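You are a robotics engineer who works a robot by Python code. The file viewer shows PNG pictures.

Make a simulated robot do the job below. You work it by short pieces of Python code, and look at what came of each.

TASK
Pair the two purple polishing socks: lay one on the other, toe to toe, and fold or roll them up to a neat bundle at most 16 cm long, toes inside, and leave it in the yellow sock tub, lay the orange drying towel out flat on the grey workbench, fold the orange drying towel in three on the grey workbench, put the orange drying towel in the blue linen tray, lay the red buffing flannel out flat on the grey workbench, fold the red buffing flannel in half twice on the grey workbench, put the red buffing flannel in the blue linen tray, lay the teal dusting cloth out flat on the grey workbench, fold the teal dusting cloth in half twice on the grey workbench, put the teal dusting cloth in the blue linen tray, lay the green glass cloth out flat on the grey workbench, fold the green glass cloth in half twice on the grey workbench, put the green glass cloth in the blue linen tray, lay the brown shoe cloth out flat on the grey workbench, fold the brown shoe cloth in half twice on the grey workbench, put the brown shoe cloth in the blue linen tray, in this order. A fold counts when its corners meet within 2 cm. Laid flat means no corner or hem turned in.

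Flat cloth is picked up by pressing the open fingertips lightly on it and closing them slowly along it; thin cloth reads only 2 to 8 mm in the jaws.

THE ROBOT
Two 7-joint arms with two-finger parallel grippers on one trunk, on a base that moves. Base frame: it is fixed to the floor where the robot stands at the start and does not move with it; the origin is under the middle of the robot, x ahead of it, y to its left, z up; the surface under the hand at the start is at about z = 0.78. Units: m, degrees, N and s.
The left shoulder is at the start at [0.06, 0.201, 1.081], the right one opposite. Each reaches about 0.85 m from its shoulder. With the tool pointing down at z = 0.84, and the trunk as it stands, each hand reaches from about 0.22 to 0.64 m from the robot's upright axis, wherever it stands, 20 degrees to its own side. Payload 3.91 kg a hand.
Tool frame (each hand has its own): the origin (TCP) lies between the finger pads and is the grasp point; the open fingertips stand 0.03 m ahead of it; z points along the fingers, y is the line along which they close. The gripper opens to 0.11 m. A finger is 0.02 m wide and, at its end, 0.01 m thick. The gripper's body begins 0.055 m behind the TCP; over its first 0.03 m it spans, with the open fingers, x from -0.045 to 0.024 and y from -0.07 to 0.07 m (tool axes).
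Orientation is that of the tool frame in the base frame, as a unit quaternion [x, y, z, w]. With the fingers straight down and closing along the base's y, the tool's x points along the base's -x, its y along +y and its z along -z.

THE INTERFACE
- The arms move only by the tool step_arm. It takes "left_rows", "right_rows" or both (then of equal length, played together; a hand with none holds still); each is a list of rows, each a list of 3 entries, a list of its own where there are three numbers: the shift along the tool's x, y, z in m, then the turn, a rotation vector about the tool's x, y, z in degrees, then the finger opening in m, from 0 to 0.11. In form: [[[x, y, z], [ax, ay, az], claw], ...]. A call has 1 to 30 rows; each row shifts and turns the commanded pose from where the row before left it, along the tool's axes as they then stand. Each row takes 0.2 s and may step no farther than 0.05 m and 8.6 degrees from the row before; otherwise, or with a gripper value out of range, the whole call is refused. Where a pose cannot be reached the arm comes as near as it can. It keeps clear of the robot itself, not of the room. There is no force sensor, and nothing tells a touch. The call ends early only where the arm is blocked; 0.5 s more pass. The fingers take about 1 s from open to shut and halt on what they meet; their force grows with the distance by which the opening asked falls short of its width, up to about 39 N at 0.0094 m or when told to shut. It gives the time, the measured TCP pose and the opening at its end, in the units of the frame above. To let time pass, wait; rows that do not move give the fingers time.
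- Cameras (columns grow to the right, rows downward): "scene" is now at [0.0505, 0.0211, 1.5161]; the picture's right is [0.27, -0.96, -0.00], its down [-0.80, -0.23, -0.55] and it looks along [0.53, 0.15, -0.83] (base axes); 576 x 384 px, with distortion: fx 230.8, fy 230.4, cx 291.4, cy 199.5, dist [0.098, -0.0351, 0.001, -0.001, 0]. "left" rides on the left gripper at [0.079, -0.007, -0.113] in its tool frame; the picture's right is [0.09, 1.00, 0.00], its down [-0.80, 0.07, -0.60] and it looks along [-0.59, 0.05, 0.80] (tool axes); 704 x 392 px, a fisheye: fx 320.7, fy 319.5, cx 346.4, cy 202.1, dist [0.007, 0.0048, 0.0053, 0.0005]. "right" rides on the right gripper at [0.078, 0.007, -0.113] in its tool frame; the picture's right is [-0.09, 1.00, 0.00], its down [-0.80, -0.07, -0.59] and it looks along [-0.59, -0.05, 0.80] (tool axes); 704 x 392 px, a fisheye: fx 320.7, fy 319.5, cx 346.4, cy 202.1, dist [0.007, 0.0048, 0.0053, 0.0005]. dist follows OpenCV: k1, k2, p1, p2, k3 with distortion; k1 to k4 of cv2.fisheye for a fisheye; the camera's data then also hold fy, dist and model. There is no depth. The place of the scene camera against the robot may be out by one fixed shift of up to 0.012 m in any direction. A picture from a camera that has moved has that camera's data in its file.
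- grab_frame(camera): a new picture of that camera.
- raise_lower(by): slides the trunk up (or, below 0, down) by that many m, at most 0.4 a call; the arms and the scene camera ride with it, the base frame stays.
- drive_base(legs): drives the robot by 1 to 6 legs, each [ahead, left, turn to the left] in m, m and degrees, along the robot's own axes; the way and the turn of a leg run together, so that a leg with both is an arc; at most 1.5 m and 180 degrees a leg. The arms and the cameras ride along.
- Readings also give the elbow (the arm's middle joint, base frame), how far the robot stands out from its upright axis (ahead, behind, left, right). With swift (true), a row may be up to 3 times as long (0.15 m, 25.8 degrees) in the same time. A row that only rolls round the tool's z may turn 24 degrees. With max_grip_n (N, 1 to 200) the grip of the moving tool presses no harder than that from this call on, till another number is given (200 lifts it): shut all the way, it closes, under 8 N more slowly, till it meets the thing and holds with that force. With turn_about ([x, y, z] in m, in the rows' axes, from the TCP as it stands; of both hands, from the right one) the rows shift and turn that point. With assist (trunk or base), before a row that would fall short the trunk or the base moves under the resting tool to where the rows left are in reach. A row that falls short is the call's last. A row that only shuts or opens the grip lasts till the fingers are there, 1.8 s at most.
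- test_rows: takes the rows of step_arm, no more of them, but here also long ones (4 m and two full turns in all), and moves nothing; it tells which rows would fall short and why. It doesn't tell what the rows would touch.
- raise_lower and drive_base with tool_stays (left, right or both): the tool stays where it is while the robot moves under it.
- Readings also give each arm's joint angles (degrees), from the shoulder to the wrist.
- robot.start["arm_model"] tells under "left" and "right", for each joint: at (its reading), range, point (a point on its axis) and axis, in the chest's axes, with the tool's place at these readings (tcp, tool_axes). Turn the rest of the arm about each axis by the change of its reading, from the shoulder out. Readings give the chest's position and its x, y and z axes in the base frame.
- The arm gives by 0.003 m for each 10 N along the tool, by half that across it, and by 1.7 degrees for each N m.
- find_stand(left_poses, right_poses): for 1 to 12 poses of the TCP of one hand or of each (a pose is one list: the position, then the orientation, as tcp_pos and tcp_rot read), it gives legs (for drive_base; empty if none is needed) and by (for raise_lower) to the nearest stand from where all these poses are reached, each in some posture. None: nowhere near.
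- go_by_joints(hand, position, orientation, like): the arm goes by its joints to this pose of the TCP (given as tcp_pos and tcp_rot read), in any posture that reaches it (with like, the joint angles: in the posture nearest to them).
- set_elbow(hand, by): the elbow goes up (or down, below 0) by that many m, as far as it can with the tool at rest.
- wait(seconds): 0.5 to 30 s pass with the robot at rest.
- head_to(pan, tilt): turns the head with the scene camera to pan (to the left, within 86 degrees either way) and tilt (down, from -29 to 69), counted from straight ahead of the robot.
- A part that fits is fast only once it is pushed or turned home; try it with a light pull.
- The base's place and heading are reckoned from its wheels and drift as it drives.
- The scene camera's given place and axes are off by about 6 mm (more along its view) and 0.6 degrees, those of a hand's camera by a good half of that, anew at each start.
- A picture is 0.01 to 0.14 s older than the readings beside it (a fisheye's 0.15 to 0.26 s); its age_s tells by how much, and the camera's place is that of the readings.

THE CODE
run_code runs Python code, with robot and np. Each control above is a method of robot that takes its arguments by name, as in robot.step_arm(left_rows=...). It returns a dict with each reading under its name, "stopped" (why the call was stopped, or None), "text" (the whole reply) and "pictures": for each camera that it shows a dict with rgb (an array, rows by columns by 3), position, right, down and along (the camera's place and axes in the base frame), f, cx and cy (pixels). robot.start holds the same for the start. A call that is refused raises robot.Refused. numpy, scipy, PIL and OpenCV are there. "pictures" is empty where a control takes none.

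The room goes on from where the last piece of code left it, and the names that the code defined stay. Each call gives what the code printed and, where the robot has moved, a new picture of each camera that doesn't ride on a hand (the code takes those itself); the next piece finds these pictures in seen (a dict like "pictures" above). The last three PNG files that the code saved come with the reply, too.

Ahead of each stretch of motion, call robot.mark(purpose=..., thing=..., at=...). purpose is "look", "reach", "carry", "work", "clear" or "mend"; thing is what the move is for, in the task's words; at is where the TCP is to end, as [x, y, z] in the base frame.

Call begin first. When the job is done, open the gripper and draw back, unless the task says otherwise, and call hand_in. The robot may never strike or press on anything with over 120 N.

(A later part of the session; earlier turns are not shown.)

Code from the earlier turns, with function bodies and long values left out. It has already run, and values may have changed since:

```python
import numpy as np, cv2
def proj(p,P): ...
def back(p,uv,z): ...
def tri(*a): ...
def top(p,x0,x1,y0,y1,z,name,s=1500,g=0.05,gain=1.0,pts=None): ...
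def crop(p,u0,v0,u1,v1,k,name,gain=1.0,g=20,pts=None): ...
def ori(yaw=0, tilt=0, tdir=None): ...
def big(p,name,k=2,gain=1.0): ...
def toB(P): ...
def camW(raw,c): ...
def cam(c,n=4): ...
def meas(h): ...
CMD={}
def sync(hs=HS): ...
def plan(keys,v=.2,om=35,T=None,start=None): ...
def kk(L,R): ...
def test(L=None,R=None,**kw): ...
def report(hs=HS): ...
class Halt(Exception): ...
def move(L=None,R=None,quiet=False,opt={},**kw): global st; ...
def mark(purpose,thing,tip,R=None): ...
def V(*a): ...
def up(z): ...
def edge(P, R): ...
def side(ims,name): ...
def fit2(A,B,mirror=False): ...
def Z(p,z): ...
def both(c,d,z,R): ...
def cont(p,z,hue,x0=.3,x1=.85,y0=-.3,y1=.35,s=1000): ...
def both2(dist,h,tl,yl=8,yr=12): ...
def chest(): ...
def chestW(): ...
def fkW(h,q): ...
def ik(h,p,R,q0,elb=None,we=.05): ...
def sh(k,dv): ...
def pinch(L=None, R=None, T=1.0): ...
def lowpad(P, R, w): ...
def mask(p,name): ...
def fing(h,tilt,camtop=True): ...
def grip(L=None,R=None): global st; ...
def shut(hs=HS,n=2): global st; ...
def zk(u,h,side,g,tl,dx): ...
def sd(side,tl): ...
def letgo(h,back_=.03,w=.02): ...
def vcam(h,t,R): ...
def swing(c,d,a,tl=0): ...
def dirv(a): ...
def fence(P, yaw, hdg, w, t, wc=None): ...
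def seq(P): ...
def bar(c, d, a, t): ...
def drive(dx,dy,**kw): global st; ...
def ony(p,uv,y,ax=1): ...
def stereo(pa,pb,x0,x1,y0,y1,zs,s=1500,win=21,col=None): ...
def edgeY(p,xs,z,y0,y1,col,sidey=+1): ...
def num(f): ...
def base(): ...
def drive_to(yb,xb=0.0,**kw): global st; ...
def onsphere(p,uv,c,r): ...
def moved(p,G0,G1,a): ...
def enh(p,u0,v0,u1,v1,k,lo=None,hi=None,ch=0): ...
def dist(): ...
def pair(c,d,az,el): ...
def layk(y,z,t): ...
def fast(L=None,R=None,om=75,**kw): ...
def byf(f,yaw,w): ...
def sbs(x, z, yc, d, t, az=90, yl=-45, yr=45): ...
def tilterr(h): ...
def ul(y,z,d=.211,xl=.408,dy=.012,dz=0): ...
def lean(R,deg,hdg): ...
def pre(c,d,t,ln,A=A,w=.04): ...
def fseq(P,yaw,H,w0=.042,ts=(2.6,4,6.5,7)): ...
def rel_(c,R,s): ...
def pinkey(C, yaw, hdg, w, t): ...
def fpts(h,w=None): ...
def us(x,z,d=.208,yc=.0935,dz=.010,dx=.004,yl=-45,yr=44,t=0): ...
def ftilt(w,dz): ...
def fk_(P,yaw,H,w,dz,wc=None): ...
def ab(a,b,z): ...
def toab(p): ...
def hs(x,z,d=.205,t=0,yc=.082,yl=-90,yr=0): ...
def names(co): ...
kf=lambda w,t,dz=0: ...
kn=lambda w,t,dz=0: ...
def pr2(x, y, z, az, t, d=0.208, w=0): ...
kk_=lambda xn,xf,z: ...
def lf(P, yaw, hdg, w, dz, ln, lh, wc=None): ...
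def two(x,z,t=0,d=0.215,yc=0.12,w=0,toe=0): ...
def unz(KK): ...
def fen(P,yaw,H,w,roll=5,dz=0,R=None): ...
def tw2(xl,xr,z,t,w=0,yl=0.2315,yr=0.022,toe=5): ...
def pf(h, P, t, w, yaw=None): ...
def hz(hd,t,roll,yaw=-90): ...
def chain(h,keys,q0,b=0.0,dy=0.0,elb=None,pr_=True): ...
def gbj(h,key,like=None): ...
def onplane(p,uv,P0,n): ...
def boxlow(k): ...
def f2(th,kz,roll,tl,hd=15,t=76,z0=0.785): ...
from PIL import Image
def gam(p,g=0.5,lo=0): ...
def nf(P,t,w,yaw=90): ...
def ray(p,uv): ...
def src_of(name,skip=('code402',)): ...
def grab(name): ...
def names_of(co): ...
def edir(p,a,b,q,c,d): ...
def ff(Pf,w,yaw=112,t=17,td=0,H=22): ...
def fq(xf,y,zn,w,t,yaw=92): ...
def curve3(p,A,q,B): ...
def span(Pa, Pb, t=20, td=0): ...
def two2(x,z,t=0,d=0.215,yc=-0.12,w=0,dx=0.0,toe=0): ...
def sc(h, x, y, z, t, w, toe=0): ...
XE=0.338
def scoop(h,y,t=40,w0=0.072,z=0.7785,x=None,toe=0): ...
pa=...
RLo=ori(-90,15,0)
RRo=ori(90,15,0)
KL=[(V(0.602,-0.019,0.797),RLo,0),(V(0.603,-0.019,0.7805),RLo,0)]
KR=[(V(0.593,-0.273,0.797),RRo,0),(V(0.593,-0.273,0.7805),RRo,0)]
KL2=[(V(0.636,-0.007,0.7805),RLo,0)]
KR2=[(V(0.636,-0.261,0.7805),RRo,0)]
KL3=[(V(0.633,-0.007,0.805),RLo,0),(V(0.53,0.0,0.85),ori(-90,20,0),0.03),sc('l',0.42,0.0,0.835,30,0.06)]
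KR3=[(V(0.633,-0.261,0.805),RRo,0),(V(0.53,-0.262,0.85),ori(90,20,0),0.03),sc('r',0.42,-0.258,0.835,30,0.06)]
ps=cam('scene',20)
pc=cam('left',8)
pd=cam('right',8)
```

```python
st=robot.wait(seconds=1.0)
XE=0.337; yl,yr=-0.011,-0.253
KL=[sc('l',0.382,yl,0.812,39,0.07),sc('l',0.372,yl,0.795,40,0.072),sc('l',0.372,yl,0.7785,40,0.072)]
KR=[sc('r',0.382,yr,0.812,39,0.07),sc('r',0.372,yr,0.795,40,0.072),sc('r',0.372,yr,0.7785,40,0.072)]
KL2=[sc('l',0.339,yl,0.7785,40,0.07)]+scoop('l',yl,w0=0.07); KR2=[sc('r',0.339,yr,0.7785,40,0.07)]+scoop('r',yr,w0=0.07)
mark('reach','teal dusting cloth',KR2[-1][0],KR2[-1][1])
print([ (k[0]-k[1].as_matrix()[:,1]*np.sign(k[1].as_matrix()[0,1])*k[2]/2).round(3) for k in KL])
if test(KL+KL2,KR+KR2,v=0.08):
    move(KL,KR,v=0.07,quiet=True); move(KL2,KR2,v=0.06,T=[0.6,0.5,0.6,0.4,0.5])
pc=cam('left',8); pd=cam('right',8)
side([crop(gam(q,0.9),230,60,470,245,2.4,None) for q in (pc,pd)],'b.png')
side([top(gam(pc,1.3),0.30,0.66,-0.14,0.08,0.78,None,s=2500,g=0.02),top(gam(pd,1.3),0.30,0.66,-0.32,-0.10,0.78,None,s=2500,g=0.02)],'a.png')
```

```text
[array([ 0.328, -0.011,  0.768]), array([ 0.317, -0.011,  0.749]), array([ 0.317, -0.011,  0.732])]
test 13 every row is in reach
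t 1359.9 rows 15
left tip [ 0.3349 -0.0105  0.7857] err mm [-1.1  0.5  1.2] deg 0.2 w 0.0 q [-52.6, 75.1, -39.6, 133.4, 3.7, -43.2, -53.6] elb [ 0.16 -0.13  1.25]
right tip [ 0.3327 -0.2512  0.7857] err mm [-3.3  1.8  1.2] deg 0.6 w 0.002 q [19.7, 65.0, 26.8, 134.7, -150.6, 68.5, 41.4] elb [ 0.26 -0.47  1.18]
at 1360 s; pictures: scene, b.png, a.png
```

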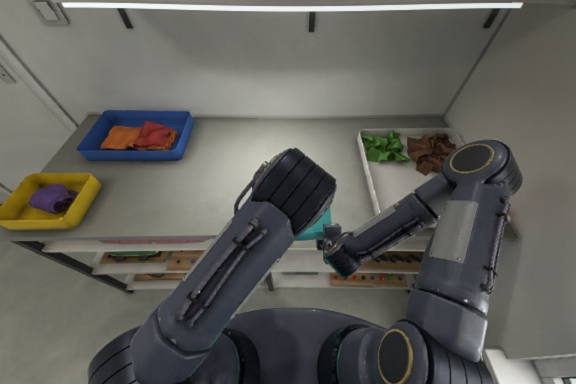

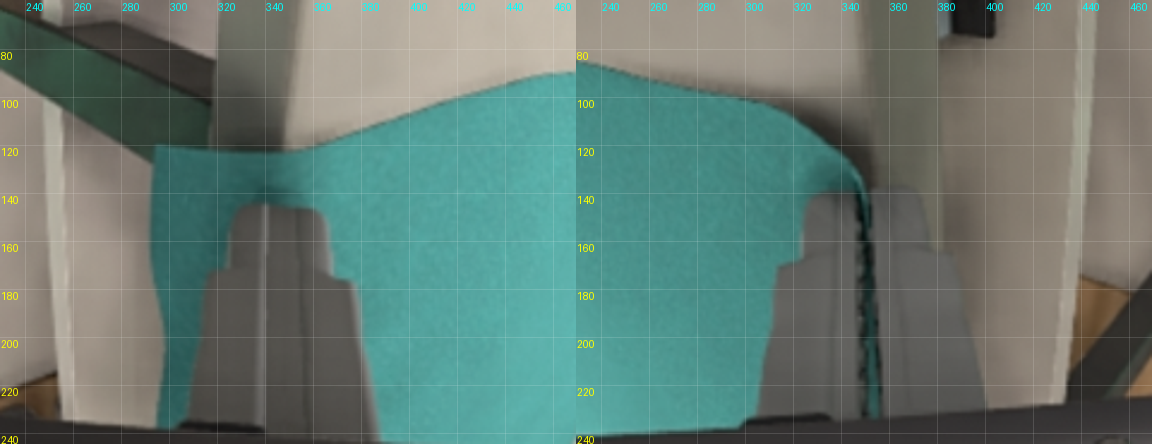

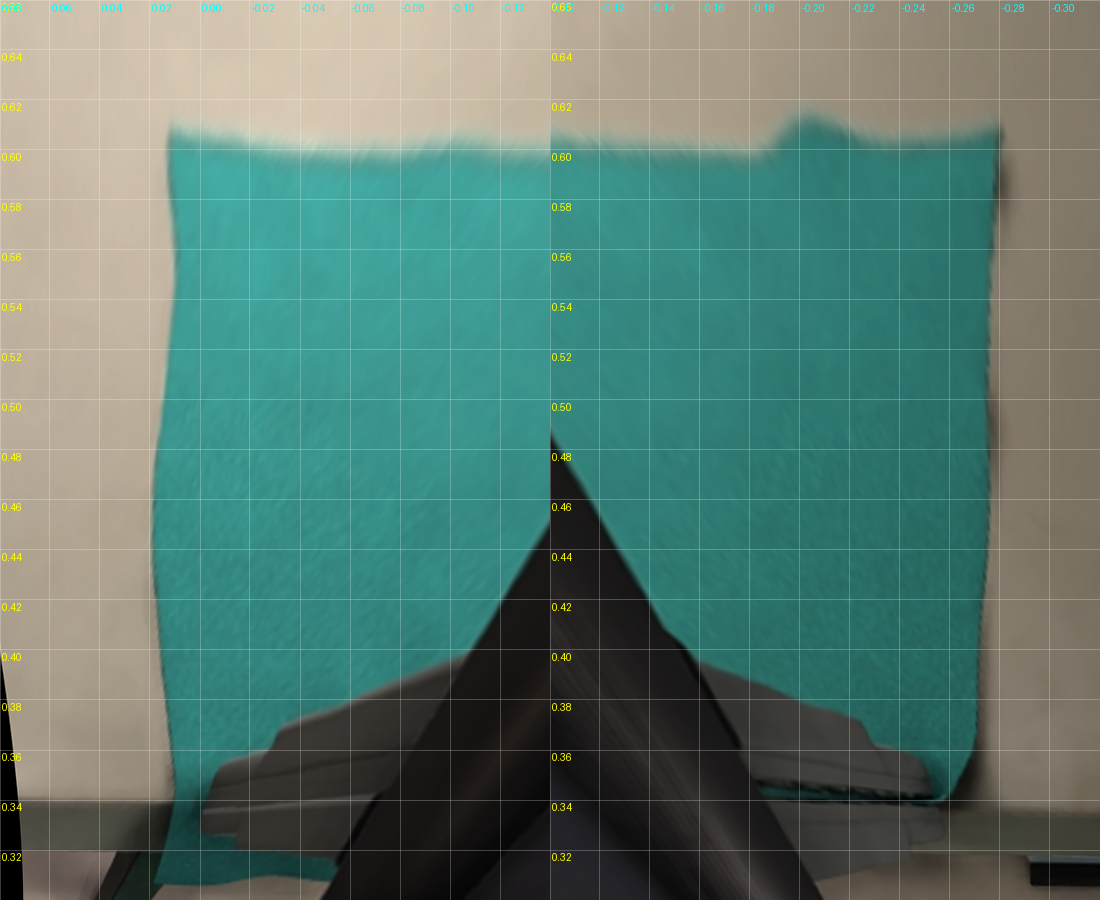

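```python
def lo(h,x,y,z,t,w,toe=0):
    # key from the lower (near) finger's pad edge
    k=sc(h,0,0,0,t,w,toe); return (V(x,y,z)-k[0],k[1],w)
KL=[lo('l',0.314,yl,0.787,46,0.018),lo('l',0.298,yl,0.758,50,0.046),lo('l',0.311,yl,0.738,50,0.058),lo('l',0.331,yl,0.742,50,0.056)]
KL2=[lo('l',0.332,yl,0.765,48,0.029),lo('l',0.332,yl,0.780,45,0.010),lo('l',0.334,yl,0.785,41,0.0)]
mark('mend','teal dusting cloth',KL2[-1][0],KL2[-1][1])
if test(KL+KL2,None,v=0.06):
    move(KL,None,v=0.06,T=[0.4,0.5,0.3,0.4]); pa=cam('left',6); move(KL2,None,T=[0.6,0.6,0.6])
pc=cam('left',8)
side([crop(gam(q,0.9),230,60,470,245,2.4,None) for q in (pa,pc)],'b.png')
```

```text
test 12 every row is in reach
t 1362.2 rows 10
left tip [ 0.3475 -0.0103  0.762 ] err mm [-1.5  0.7 -1.4] deg 0.2 w 0.0561 q [-53.3, 88.5, -37.5, 130.7, 15.0, -57.8, -51.7] elb [ 0.17 -0.17  1.18]
t 1365.1 rows 11
left tip [ 0.3343 -0.0083  0.7848] err mm [ 0.3  2.7 -0.2] deg 0.2 w 0.0022 q [-53.4, 76.5, -39.7, 134.1, 4.6, -45.4, -52.9] elb [ 0.17 -0.14  1.24]
at 1365 s; pictures: scene, b.png
```

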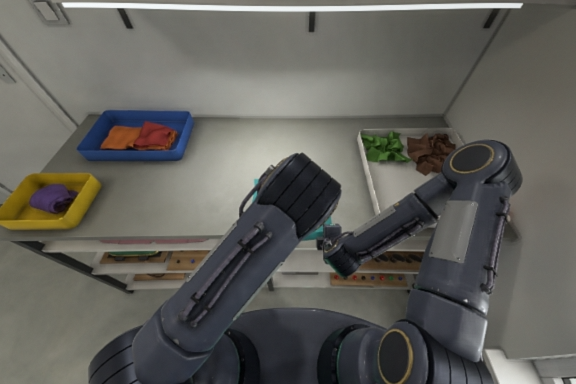

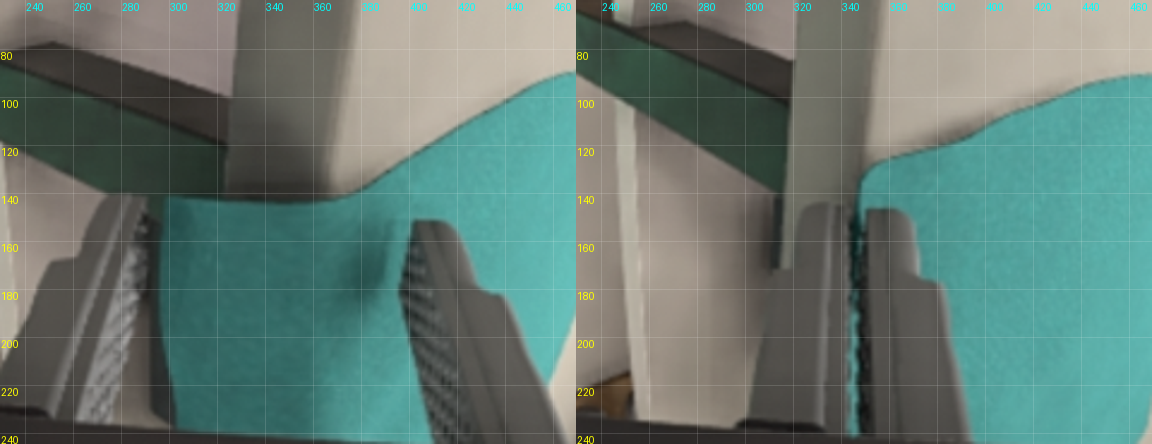

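```python
yc=-0.132; d0=0.244
KK=[two2(0.35,0.83,38,d0,yc),two2(0.397,0.872,32,d0,yc),two2(0.458,0.886,25,d0,yc),two2(0.518,0.865,16,d0,yc),two2(0.558,0.828,9,d0,yc),two2(0.572,0.806,6,d0,yc)]
KL,KR=unz(KK)
mark('work','teal dusting cloth',KR[-1][0],KR[-1][1])
if test(KL,KR,v=0.11,om=30): move(KL,KR,v=0.11,om=30)
ps=cam('scene',20); top(gam(ps,1.4),0.35,0.70,-0.32,0.08,0.78,'c.png',s=2500,g=0.05)
pc=cam('left',8); pd=cam('right',8)
side([top(gam(pc,1.3),0.40,0.66,-0.10,0.06,0.78,None,s=3500,g=0.02),top(gam(pd,1.3),0.40,0.66,-0.32,-0.16,0.78,None,s=3500,g=0.02)],'a.png')
side([crop(gam(q,1.2),130,60,570,245,1.4,None) for q in (pc,pd)],'b.png')
```

```text
test 16 every row is in reach
t 1368.8 rows 16
left tip [ 0.571  -0.0059  0.8055] err mm [-1.   4.1 -0.5] deg 0.6 w 0.0022 q [-12.4, 71.5, -12.7, 53.2, -11.1, 52.4, -76.0] elb [0.28 0.05 1.2 ]
right tip [ 0.5705 -0.2517  0.8078] err mm [-1.5  2.3  1.8] deg 0.5 w 0.0015 q [10.2, 74.6, 37.2, 54.6, -64.4, 65.6, -56.9] elb [ 0.29 -0.41  1.14]
at 1369 s; pictures: scene, c.png, a.png, b.png
```

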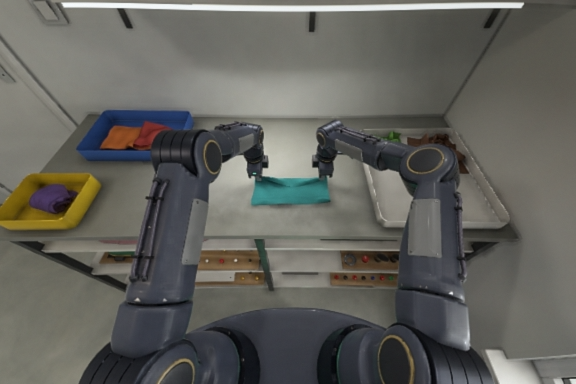

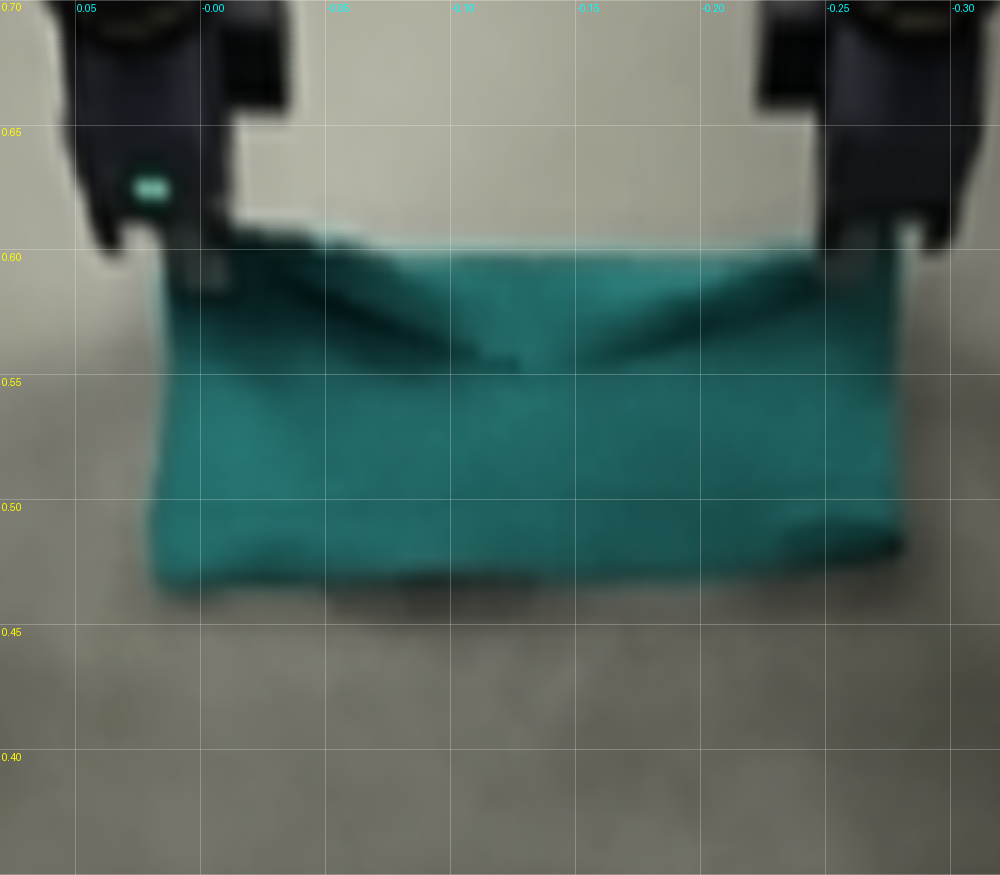

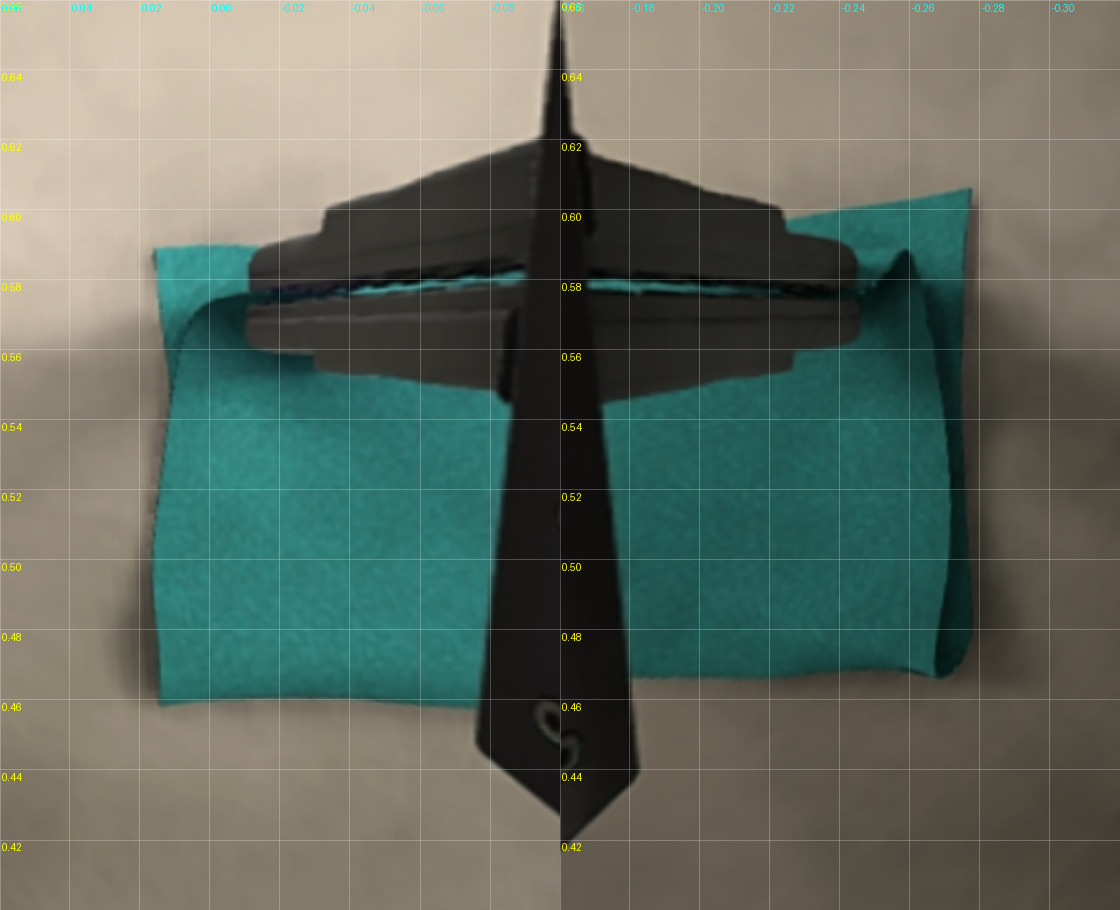

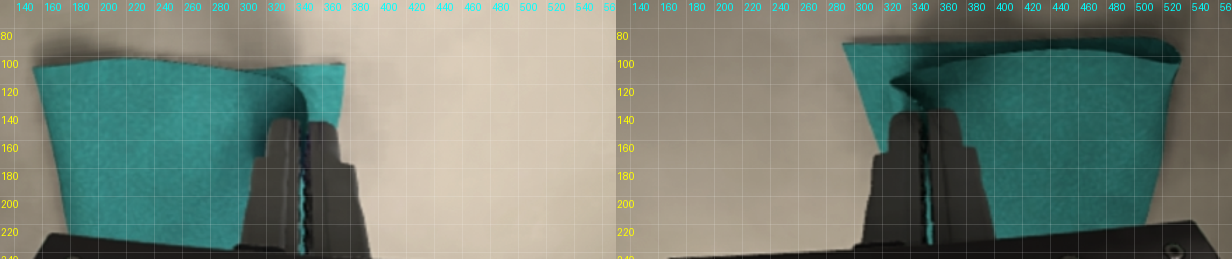

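```python
ps=cam('scene',40); crop(gam(ps,0.8),245,165,335,210,13,'a.png',g=0)
crop(gam(pc,0.7),310,95,400,245,7,'b.png',g=10); crop(gam(pd,0.7),300,85,390,245,7,'c.png',g=10)
```

```text
at 1369 s; pictures: a.png, b.png, c.png
```

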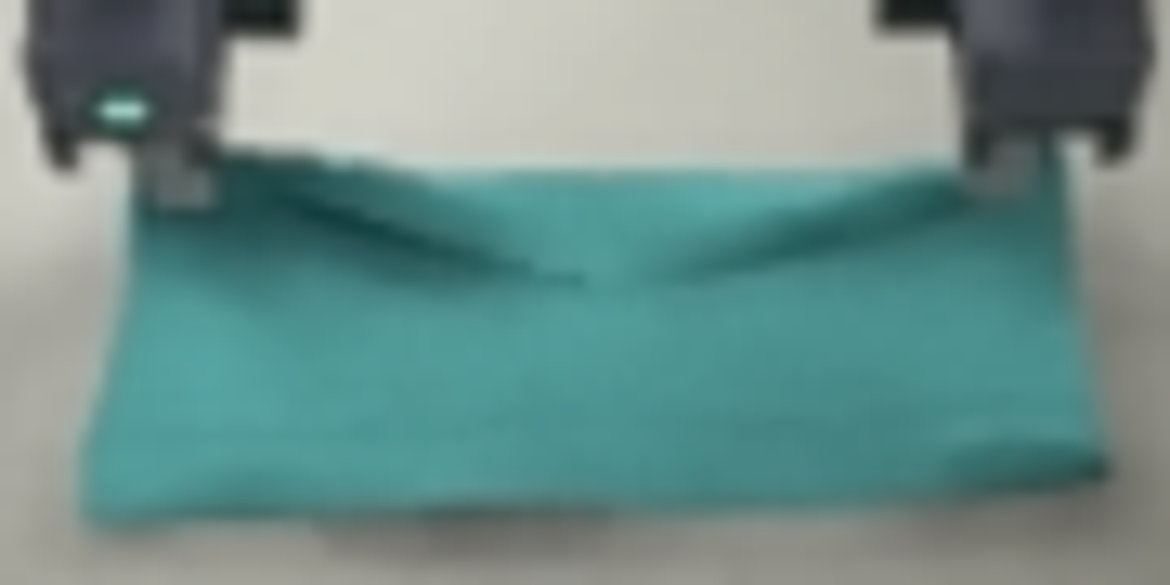

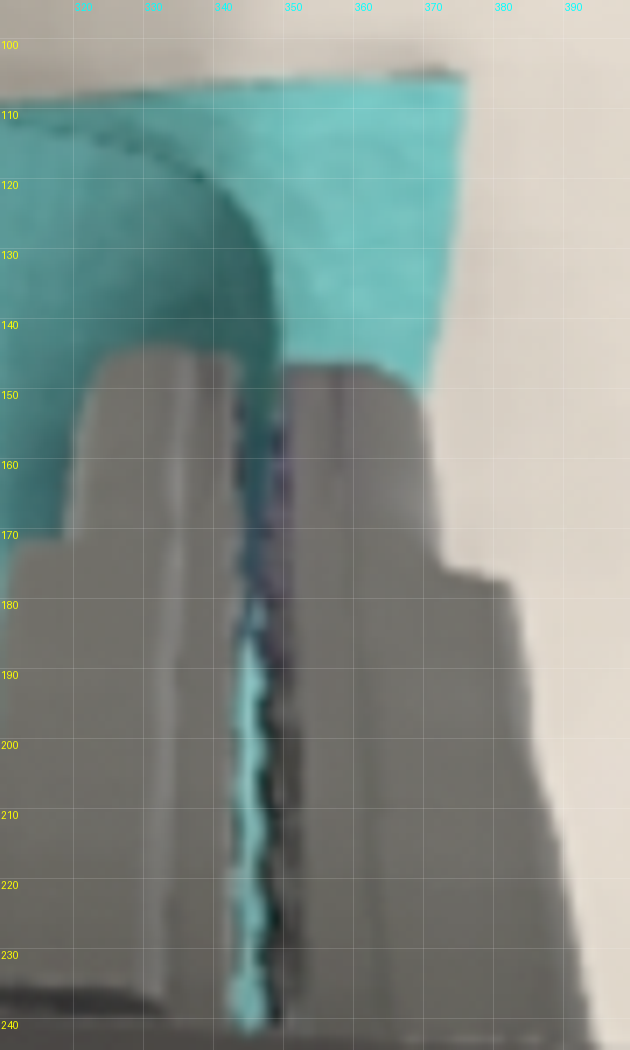

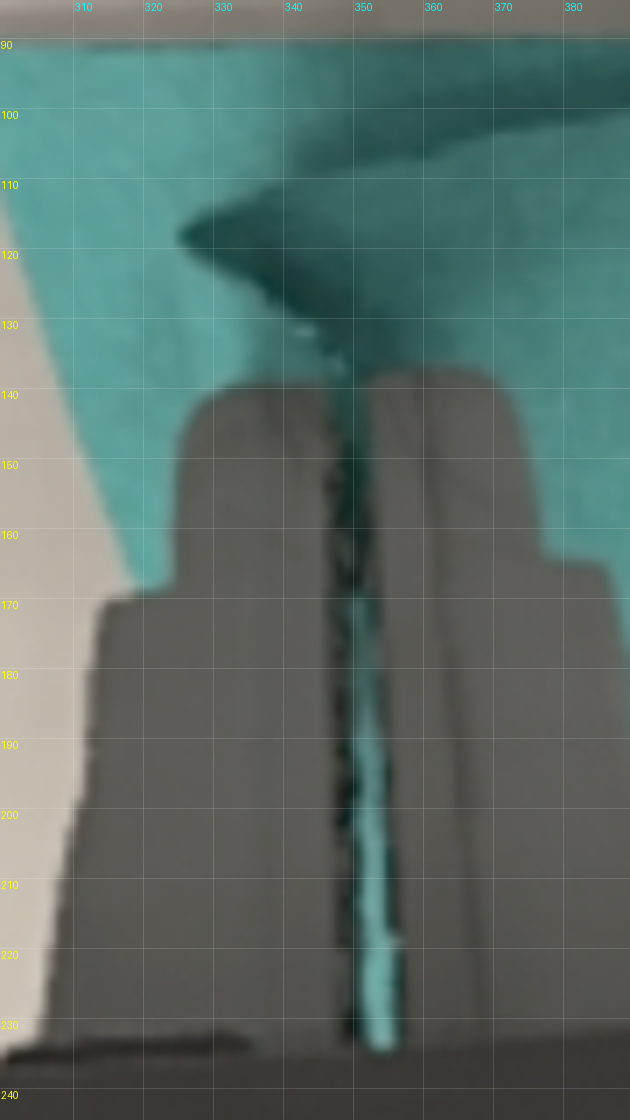

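```python
import inspect
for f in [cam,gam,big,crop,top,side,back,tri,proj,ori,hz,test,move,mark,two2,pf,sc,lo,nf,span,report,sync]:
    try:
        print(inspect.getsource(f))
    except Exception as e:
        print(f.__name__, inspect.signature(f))
ps=cam('scene','s'); pl=cam('left','l'); pr=cam('right','r')
report()
```

```text
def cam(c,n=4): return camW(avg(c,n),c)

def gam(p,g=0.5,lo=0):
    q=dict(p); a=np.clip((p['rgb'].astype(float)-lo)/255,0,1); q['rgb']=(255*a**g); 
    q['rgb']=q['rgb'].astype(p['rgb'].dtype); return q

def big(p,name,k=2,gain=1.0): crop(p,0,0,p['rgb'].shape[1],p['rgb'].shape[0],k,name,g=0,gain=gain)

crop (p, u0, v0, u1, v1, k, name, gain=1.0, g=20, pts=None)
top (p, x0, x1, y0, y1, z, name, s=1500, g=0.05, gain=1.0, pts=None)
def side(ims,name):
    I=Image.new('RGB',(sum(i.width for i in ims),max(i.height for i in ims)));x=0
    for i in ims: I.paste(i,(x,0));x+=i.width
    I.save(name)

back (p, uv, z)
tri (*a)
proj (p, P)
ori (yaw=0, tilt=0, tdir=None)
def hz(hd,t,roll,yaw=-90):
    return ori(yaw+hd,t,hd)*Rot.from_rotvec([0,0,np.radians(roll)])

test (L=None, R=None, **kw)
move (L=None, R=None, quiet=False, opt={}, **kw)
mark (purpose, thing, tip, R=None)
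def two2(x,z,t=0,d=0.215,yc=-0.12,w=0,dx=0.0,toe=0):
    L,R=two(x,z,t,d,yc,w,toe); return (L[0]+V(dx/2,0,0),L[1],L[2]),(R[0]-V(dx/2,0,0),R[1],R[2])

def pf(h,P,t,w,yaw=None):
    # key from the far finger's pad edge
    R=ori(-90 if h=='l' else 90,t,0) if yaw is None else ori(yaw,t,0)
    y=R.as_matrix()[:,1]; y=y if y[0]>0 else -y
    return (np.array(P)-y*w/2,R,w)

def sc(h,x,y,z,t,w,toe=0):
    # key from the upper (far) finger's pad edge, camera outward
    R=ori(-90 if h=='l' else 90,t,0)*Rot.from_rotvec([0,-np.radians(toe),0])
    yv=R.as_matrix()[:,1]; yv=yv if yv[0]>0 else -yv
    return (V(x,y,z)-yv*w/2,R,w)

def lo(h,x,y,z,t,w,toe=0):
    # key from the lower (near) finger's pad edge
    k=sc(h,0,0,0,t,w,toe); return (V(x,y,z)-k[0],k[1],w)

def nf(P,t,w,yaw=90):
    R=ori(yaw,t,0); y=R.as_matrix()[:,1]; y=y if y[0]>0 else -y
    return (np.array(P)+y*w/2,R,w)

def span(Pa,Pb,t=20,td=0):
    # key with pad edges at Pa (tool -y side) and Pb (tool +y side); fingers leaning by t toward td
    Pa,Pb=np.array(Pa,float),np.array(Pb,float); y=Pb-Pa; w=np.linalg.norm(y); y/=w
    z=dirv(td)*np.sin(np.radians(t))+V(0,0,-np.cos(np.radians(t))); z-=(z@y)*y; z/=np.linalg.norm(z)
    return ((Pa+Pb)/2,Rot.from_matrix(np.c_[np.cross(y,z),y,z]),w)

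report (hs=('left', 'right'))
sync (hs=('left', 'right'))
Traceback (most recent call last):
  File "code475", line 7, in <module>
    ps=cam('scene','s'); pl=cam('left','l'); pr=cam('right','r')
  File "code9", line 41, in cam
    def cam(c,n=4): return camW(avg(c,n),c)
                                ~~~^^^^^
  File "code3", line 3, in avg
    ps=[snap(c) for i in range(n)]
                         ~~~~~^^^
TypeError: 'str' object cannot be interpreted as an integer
at 1369 s; pictures: none, as the robot has not moved
```

```python
ps=cam('scene'); pl=cam('left'); pr=cam('right')
report()
a=top(ps,0.30,0.70,-0.35,0.10,0.785,None,s=1800,gain=1.3); a.save('a.png')
big(gam(pl,0.7),'b.png',2); big(gam(pr,0.7),'c.png',2)
print(CMD)
```

```text
left tip [ 0.571  -0.0059  0.8055] err mm [-1.   4.1 -0.5] deg 0.6 w 0.0022 q [-12.4, 71.5, -12.7, 53.2, -11.1, 52.4, -76.0] elb [0.28 0.05 1.2 ]
right tip [ 0.5705 -0.2517  0.8078] err mm [-1.5  2.3  1.8] deg 0.5 w 0.0015 q [10.2, 74.6, 37.2, 54.6, -64.4, 65.6, -56.9] elb [ 0.29 -0.41  1.14]
{'left': (array([ 0.572, -0.01 ,  0.806]), Rotation.from_matrix(array([[-0.    ,  0.9945,  0.1045],
                            [ 1.    ,  0.    ,  0.    ],
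                            [-0.    ,  0.1045, -0.9945]])), 0.0), 'right': (array([ 0.572, -0.254,  0.806]), Rotation.from_matrix(array([[-0.    , -0.9945,  0.1045],
                            [-1.    ,  0.    , -0.    ],
                            [-0.    , -0.1045, -0.9945]])), 0.0)}
at 1369 s; pictures: a.png, b.png, c.png
```

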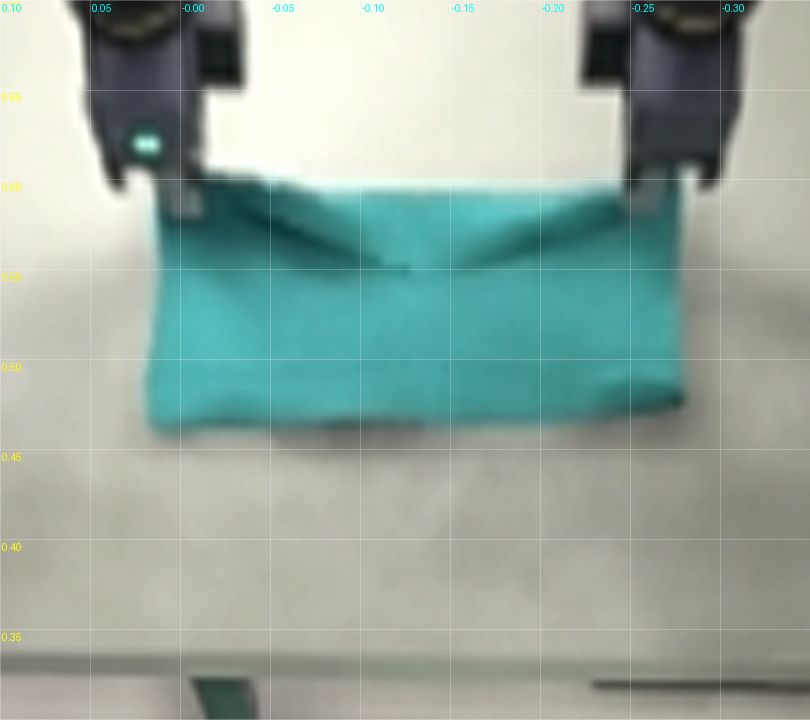

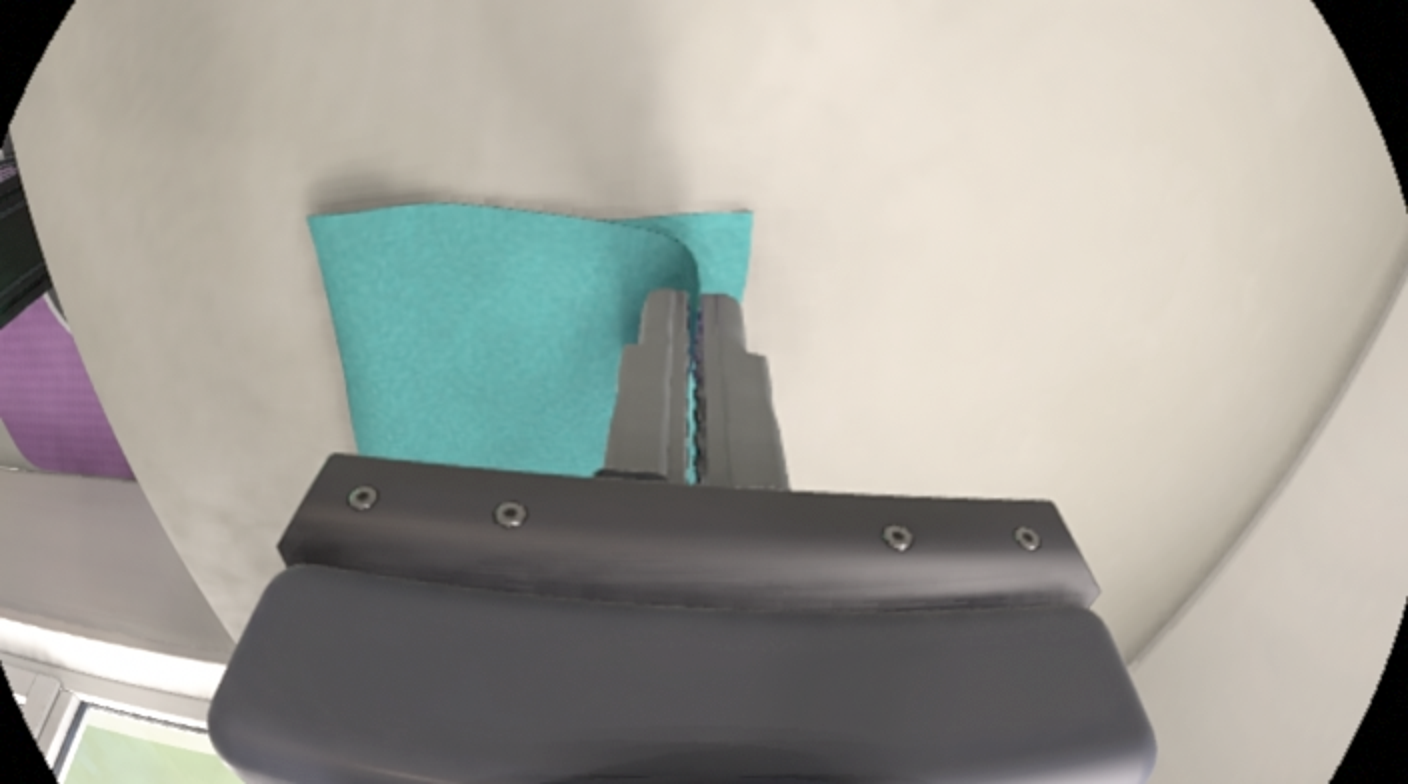

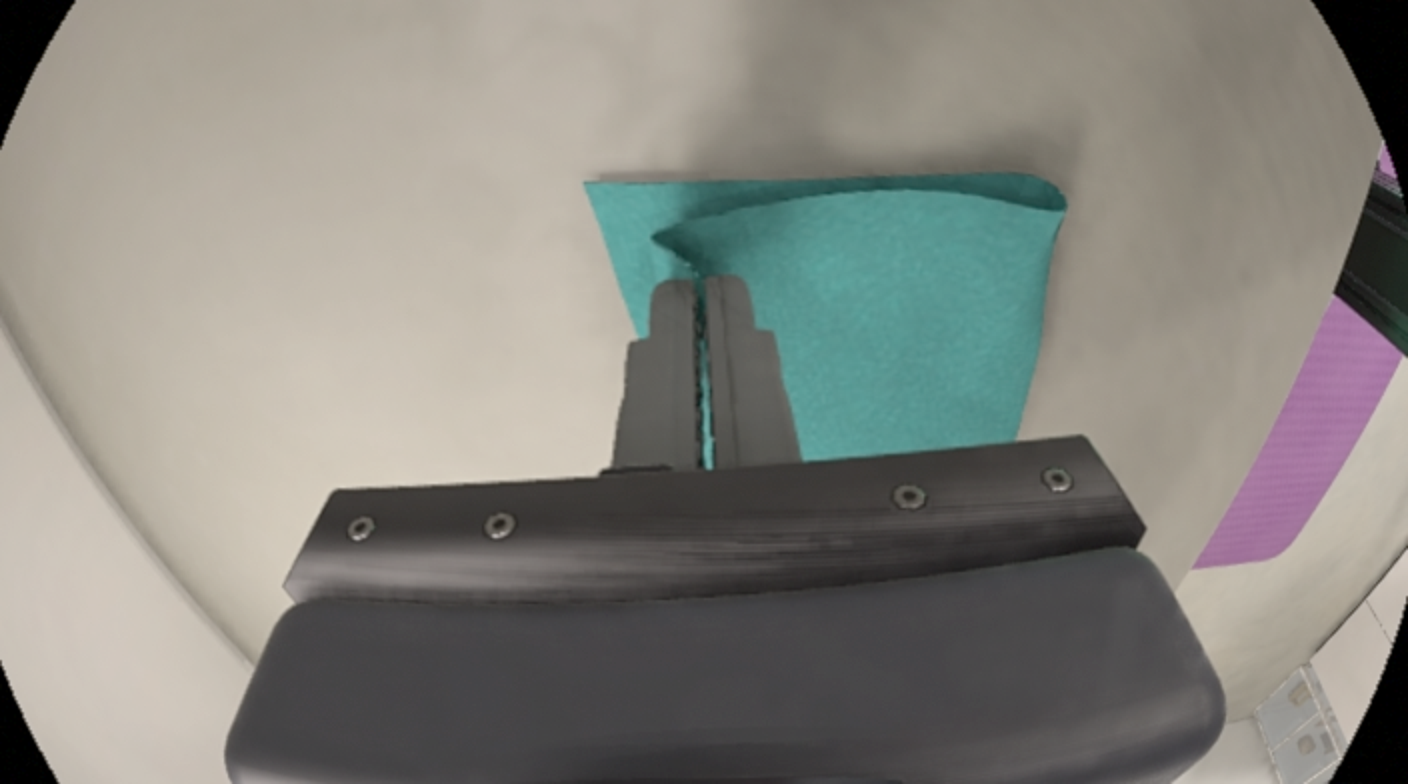

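```python
ps=cam('scene',12)
u0,v0=proj(ps,V(0.63,0.03,0.785)); u1,v1=proj(ps,V(0.45,-0.30,0.785))
print(u0,v0,u1,v1)
sub=ps['rgb'][int(v0)-8:int(v1)+4,int(u0)-8:int(u1)+4].astype(float)
g=sub[...,1]
import cv2
G=np.clip((g-110)/(200-110),0,1)*255
G=cv2.resize(G,None,fx=13,fy=13,interpolation=cv2.INTER_CUBIC)
Image.fromarray(np.clip(G,0,255).astype(np.uint8)).save('a.png')
np.set_printoptions(linewidth=250)
uc,vc=proj(ps,V(0.55,-0.13,0.785)); print(uc,vc)
print(ps['rgb'][int(vc)-13:int(vc)+6,int(uc)-26:int(uc)+27:2,1].astype(int))
```

```text
251.35146241589433 171.17567287640435 336.115644531398 206.78063488789854
290.0910649947002 186.04422665955028
[[194 196 199 199 199 198 198 196 194 191 190 188 187 187 186 185 183 183 182 180 179 177 174 173 171 170 167]
 [196 197 199 197 197 196 196 195 192 189 189 187 186 186 185 184 183 182 181 180 179 177 174 172 169 167 165]
 [196 198 200 199 199 196 193 192 190 188 188 187 185 184 183 181 182 180 178 177 176 176 172 169 167 166 166]
 [118 145 153 193 198 197 194 193 191 190 190 189 187 185 184 183 183 182 180 178 177 176 173 169 168 167 168]
 [ 57  73  79 135 136 163 192 196 194 194 194 193 190 187 187 187 186 184 182 181 180 179 176 173 167 154 146]
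 [ 53  54  60  78  85 107 130 163 165 164 152 148 146 148 148 147 151 152 152 159 158 155 155 146 140 124 106]
 [ 56  52  62  71  80  88 102 130 142 146 143 139 138 136 138 141 145 150 150 152 154 153 150 132 111  91  78]
 [ 56  49  48  66  77  87  96 106 121 134 141 139 140 137 138 141 144 149 152 151 146 142 126 105  94  80  70]
 [ 58  57  47  45  57  82  91  98 107 118 130 135 139 136 136 137 139 142 141 135 119 107  97  87  83  74  65]
 [ 62  64  60  52  47  54  77  92 100 108 124 130 138 136 134 135 134 131 128 116 101  86  79  78  76  75  78]
 [ 69  72  70  66  60  55  56  74  90 102 120 128 134 137 133 130 125 120 112 101  89  75  71  77  81  87  90]
 [ 80  83  82  78  72  68  64  65  72  88 112 128 135 137 135 127 120 111 100  90  80  81  85  91  95  98  99]
 [ 92  95  98  93  86  78  78  79  77  80  95 124 132 137 135 124 114 102  94  93  98 106 107 107 107 106 107]
 [100 103 110 108 103  91  87  88  90  94 103 112 114 131 131 122 112 106 111 119 120 118 116 114 115 114 116]
 [109 112 118 119 116 112 108 103 105 113 116 122 125 129 130 128 124 123 124 125 126 124 121 121 121 122 121]
 [118 118 122 124 123 123 123 121 120 124 125 131 136 135 135 134 128 126 127 128 130 128 126 126 124 126 124]
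 [128 124 127 128 129 132 131 132 131 131 131 135 140 140 138 136 130 130 130 131 131 129 128 127 127 126 124]
 [135 130 128 130 132 135 135 136 135 134 135 137 139 140 137 136 132 130 130 130 129 128 128 127 128 127 126]
 [138 134 131 132 134 135 135 136 136 136 136 138 139 137 136 134 132 130 128 128 126 126 127 126 127 127 128]]
at 1369 s; pictures: a.png
```

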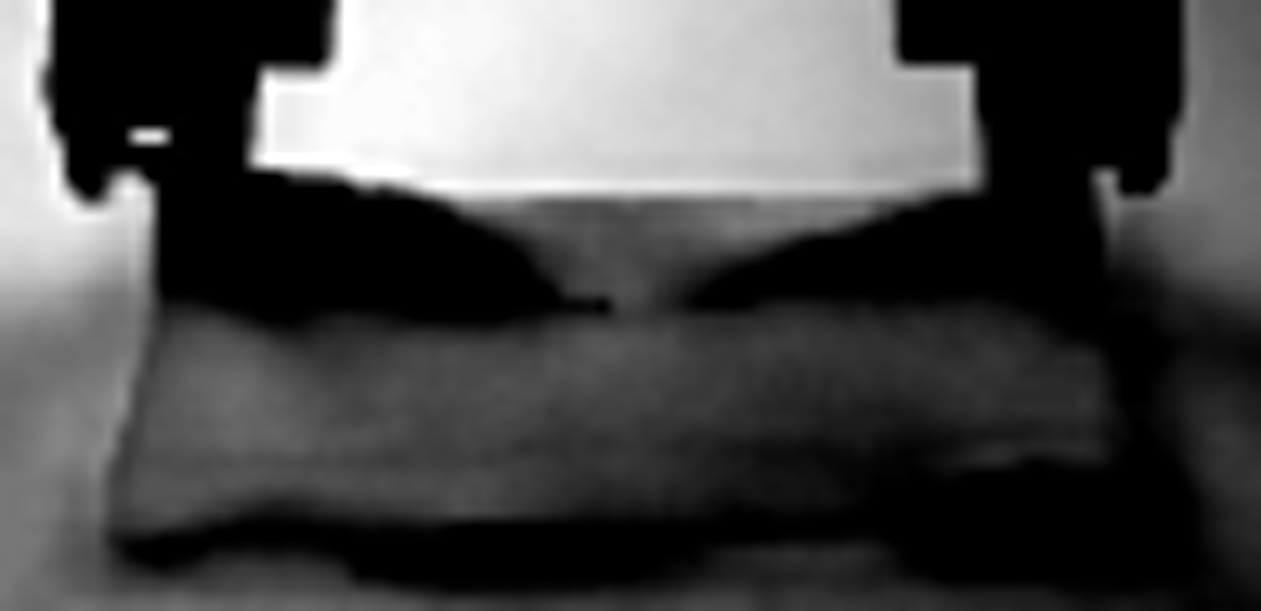

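```python
pl=cam('left',10); pr=cam('right',10)
def tp(h,p,pts):
    t,R=meas(h)[:2]
    return [proj(p,t+R.apply(q)) for q in pts]
print(meas('left'))
for h,p in (('left',pl),('right',pr)):
    for xo in (0.01,0.02,0.03):
        print(h,xo,np.round(tp(h,p,[V(xo,0,-d) for d in (0,.01,.02,.03,.04,.05)]),1).tolist())
crop(gam(pl,0.8),300,95,400,250,7,'a.png',g=10)
crop(gam(pr,0.8),285,80,395,245,7,'b.png',g=10,gain=1.3)
```

```text
(array([ 0.571 , -0.0059,  0.8055]), Rotation.from_matrix(array([[-0.0044,  0.9934,  0.1148],
                            [ 1.    ,  0.0042,  0.0019],
                            [ 0.0014,  0.1148, -0.9934]])))
left 0.01 [[348.5, 141.6], [348.7, 150.5], [349.0, 160.5], [349.2, 171.8], [349.5, 184.6], [349.9, 199.2]]
left 0.02 [[350.4, 123.6], [350.8, 131.7], [351.1, 140.9], [351.6, 151.3], [352.1, 163.1], [352.6, 176.8]]
left 0.03 [[352.4, 104.8], [352.9, 111.9], [353.5, 120.0], [354.1, 129.2], [354.8, 139.9], [355.6, 152.3]]
right 0.01 [[351.2, 132.4], [351.6, 141.1], [352.0, 150.9], [352.5, 162.0], [353.1, 174.7], [353.7, 189.2]]
right 0.02 [[349.4, 113.7], [349.7, 121.5], [350.0, 130.3], [350.4, 140.3], [350.9, 151.9], [351.4, 165.3]]
right 0.03 [[347.5, 94.1], [347.7, 100.8], [347.9, 108.3], [348.2, 117.1], [348.5, 127.2], [348.8, 139.2]]
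at 1369 s; pictures: a.png, b.png
```

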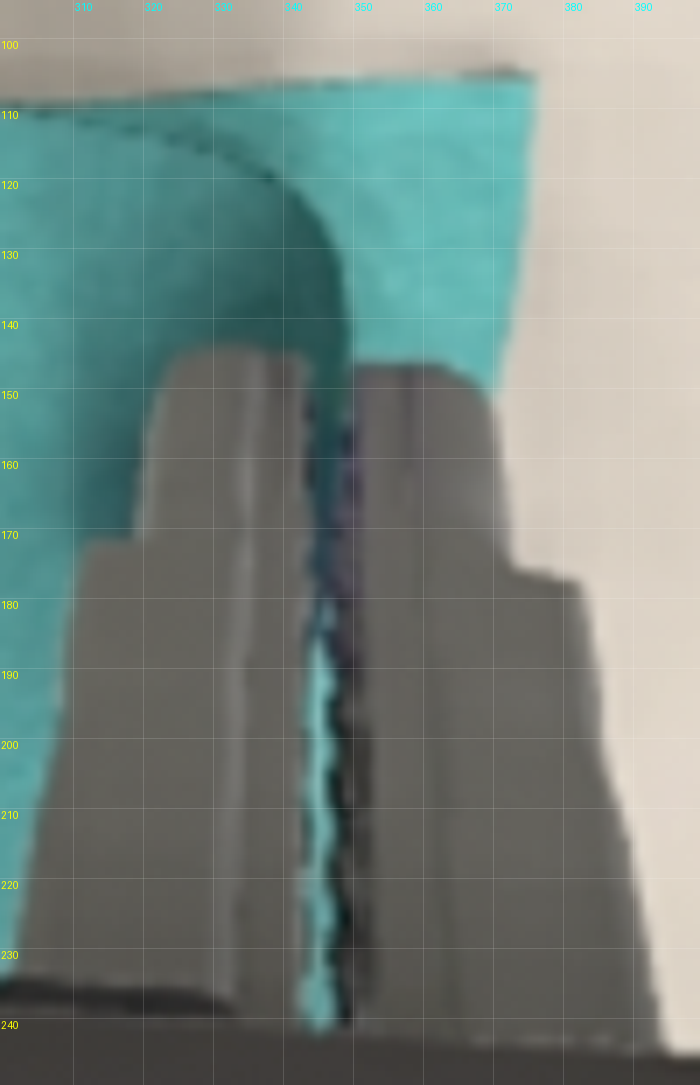

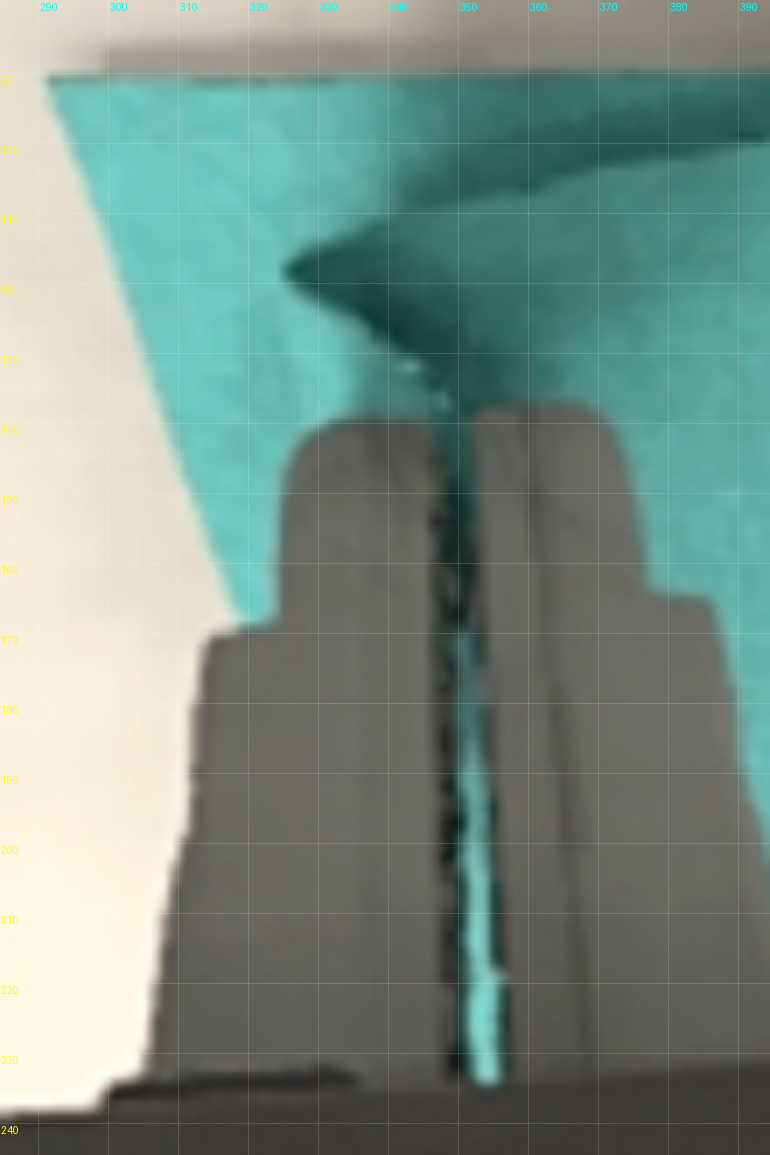

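```python
def kk(h,x,y,z,t,w=0): return (V(x,y,z),ori(-90 if h=='l' else 90,t,0),w)
KL=[kk('l',0.532,-0.009,0.845,7),kk('l',0.485,-0.008,0.88,8),kk('l',0.438,-0.008,0.889,8)]
KR=[kk('r',0.537,-0.254,0.85,7),kk('r',0.495,-0.254,0.885,8),kk('r',0.454,-0.254,0.899,8)]
print(test(KL,KR,v=0.09))
mark('mend','teal dusting cloth',KL[-1][0],KL[-1][1])
move(KL,KR,v=0.09)
ps=cam('scene'); pl=cam('left'); pr=cam('right')
a=top(ps,0.30,0.70,-0.35,0.10,0.781,None,s=1800,gain=1.3); a.save('a.png')
side([top(gam(pl,0.8),0.38,0.66,-0.12,0.08,0.781,None,s=3000,g=0.02),top(gam(pr,0.8),0.38,0.66,-0.34,-0.14,0.781,None,s=3000,g=0.02)],'b.png')
```

```text
Traceback (most recent call last):
  File "code479", line 4, in <module>
    print(test(KL,KR,v=0.09))
          ~~~~^^^^^^^^^^^^^^
TypeError: kk() missing 3 required positional arguments: 'y', 'z', and 't'
at 1369 s; pictures: none, as the robot has not moved
```

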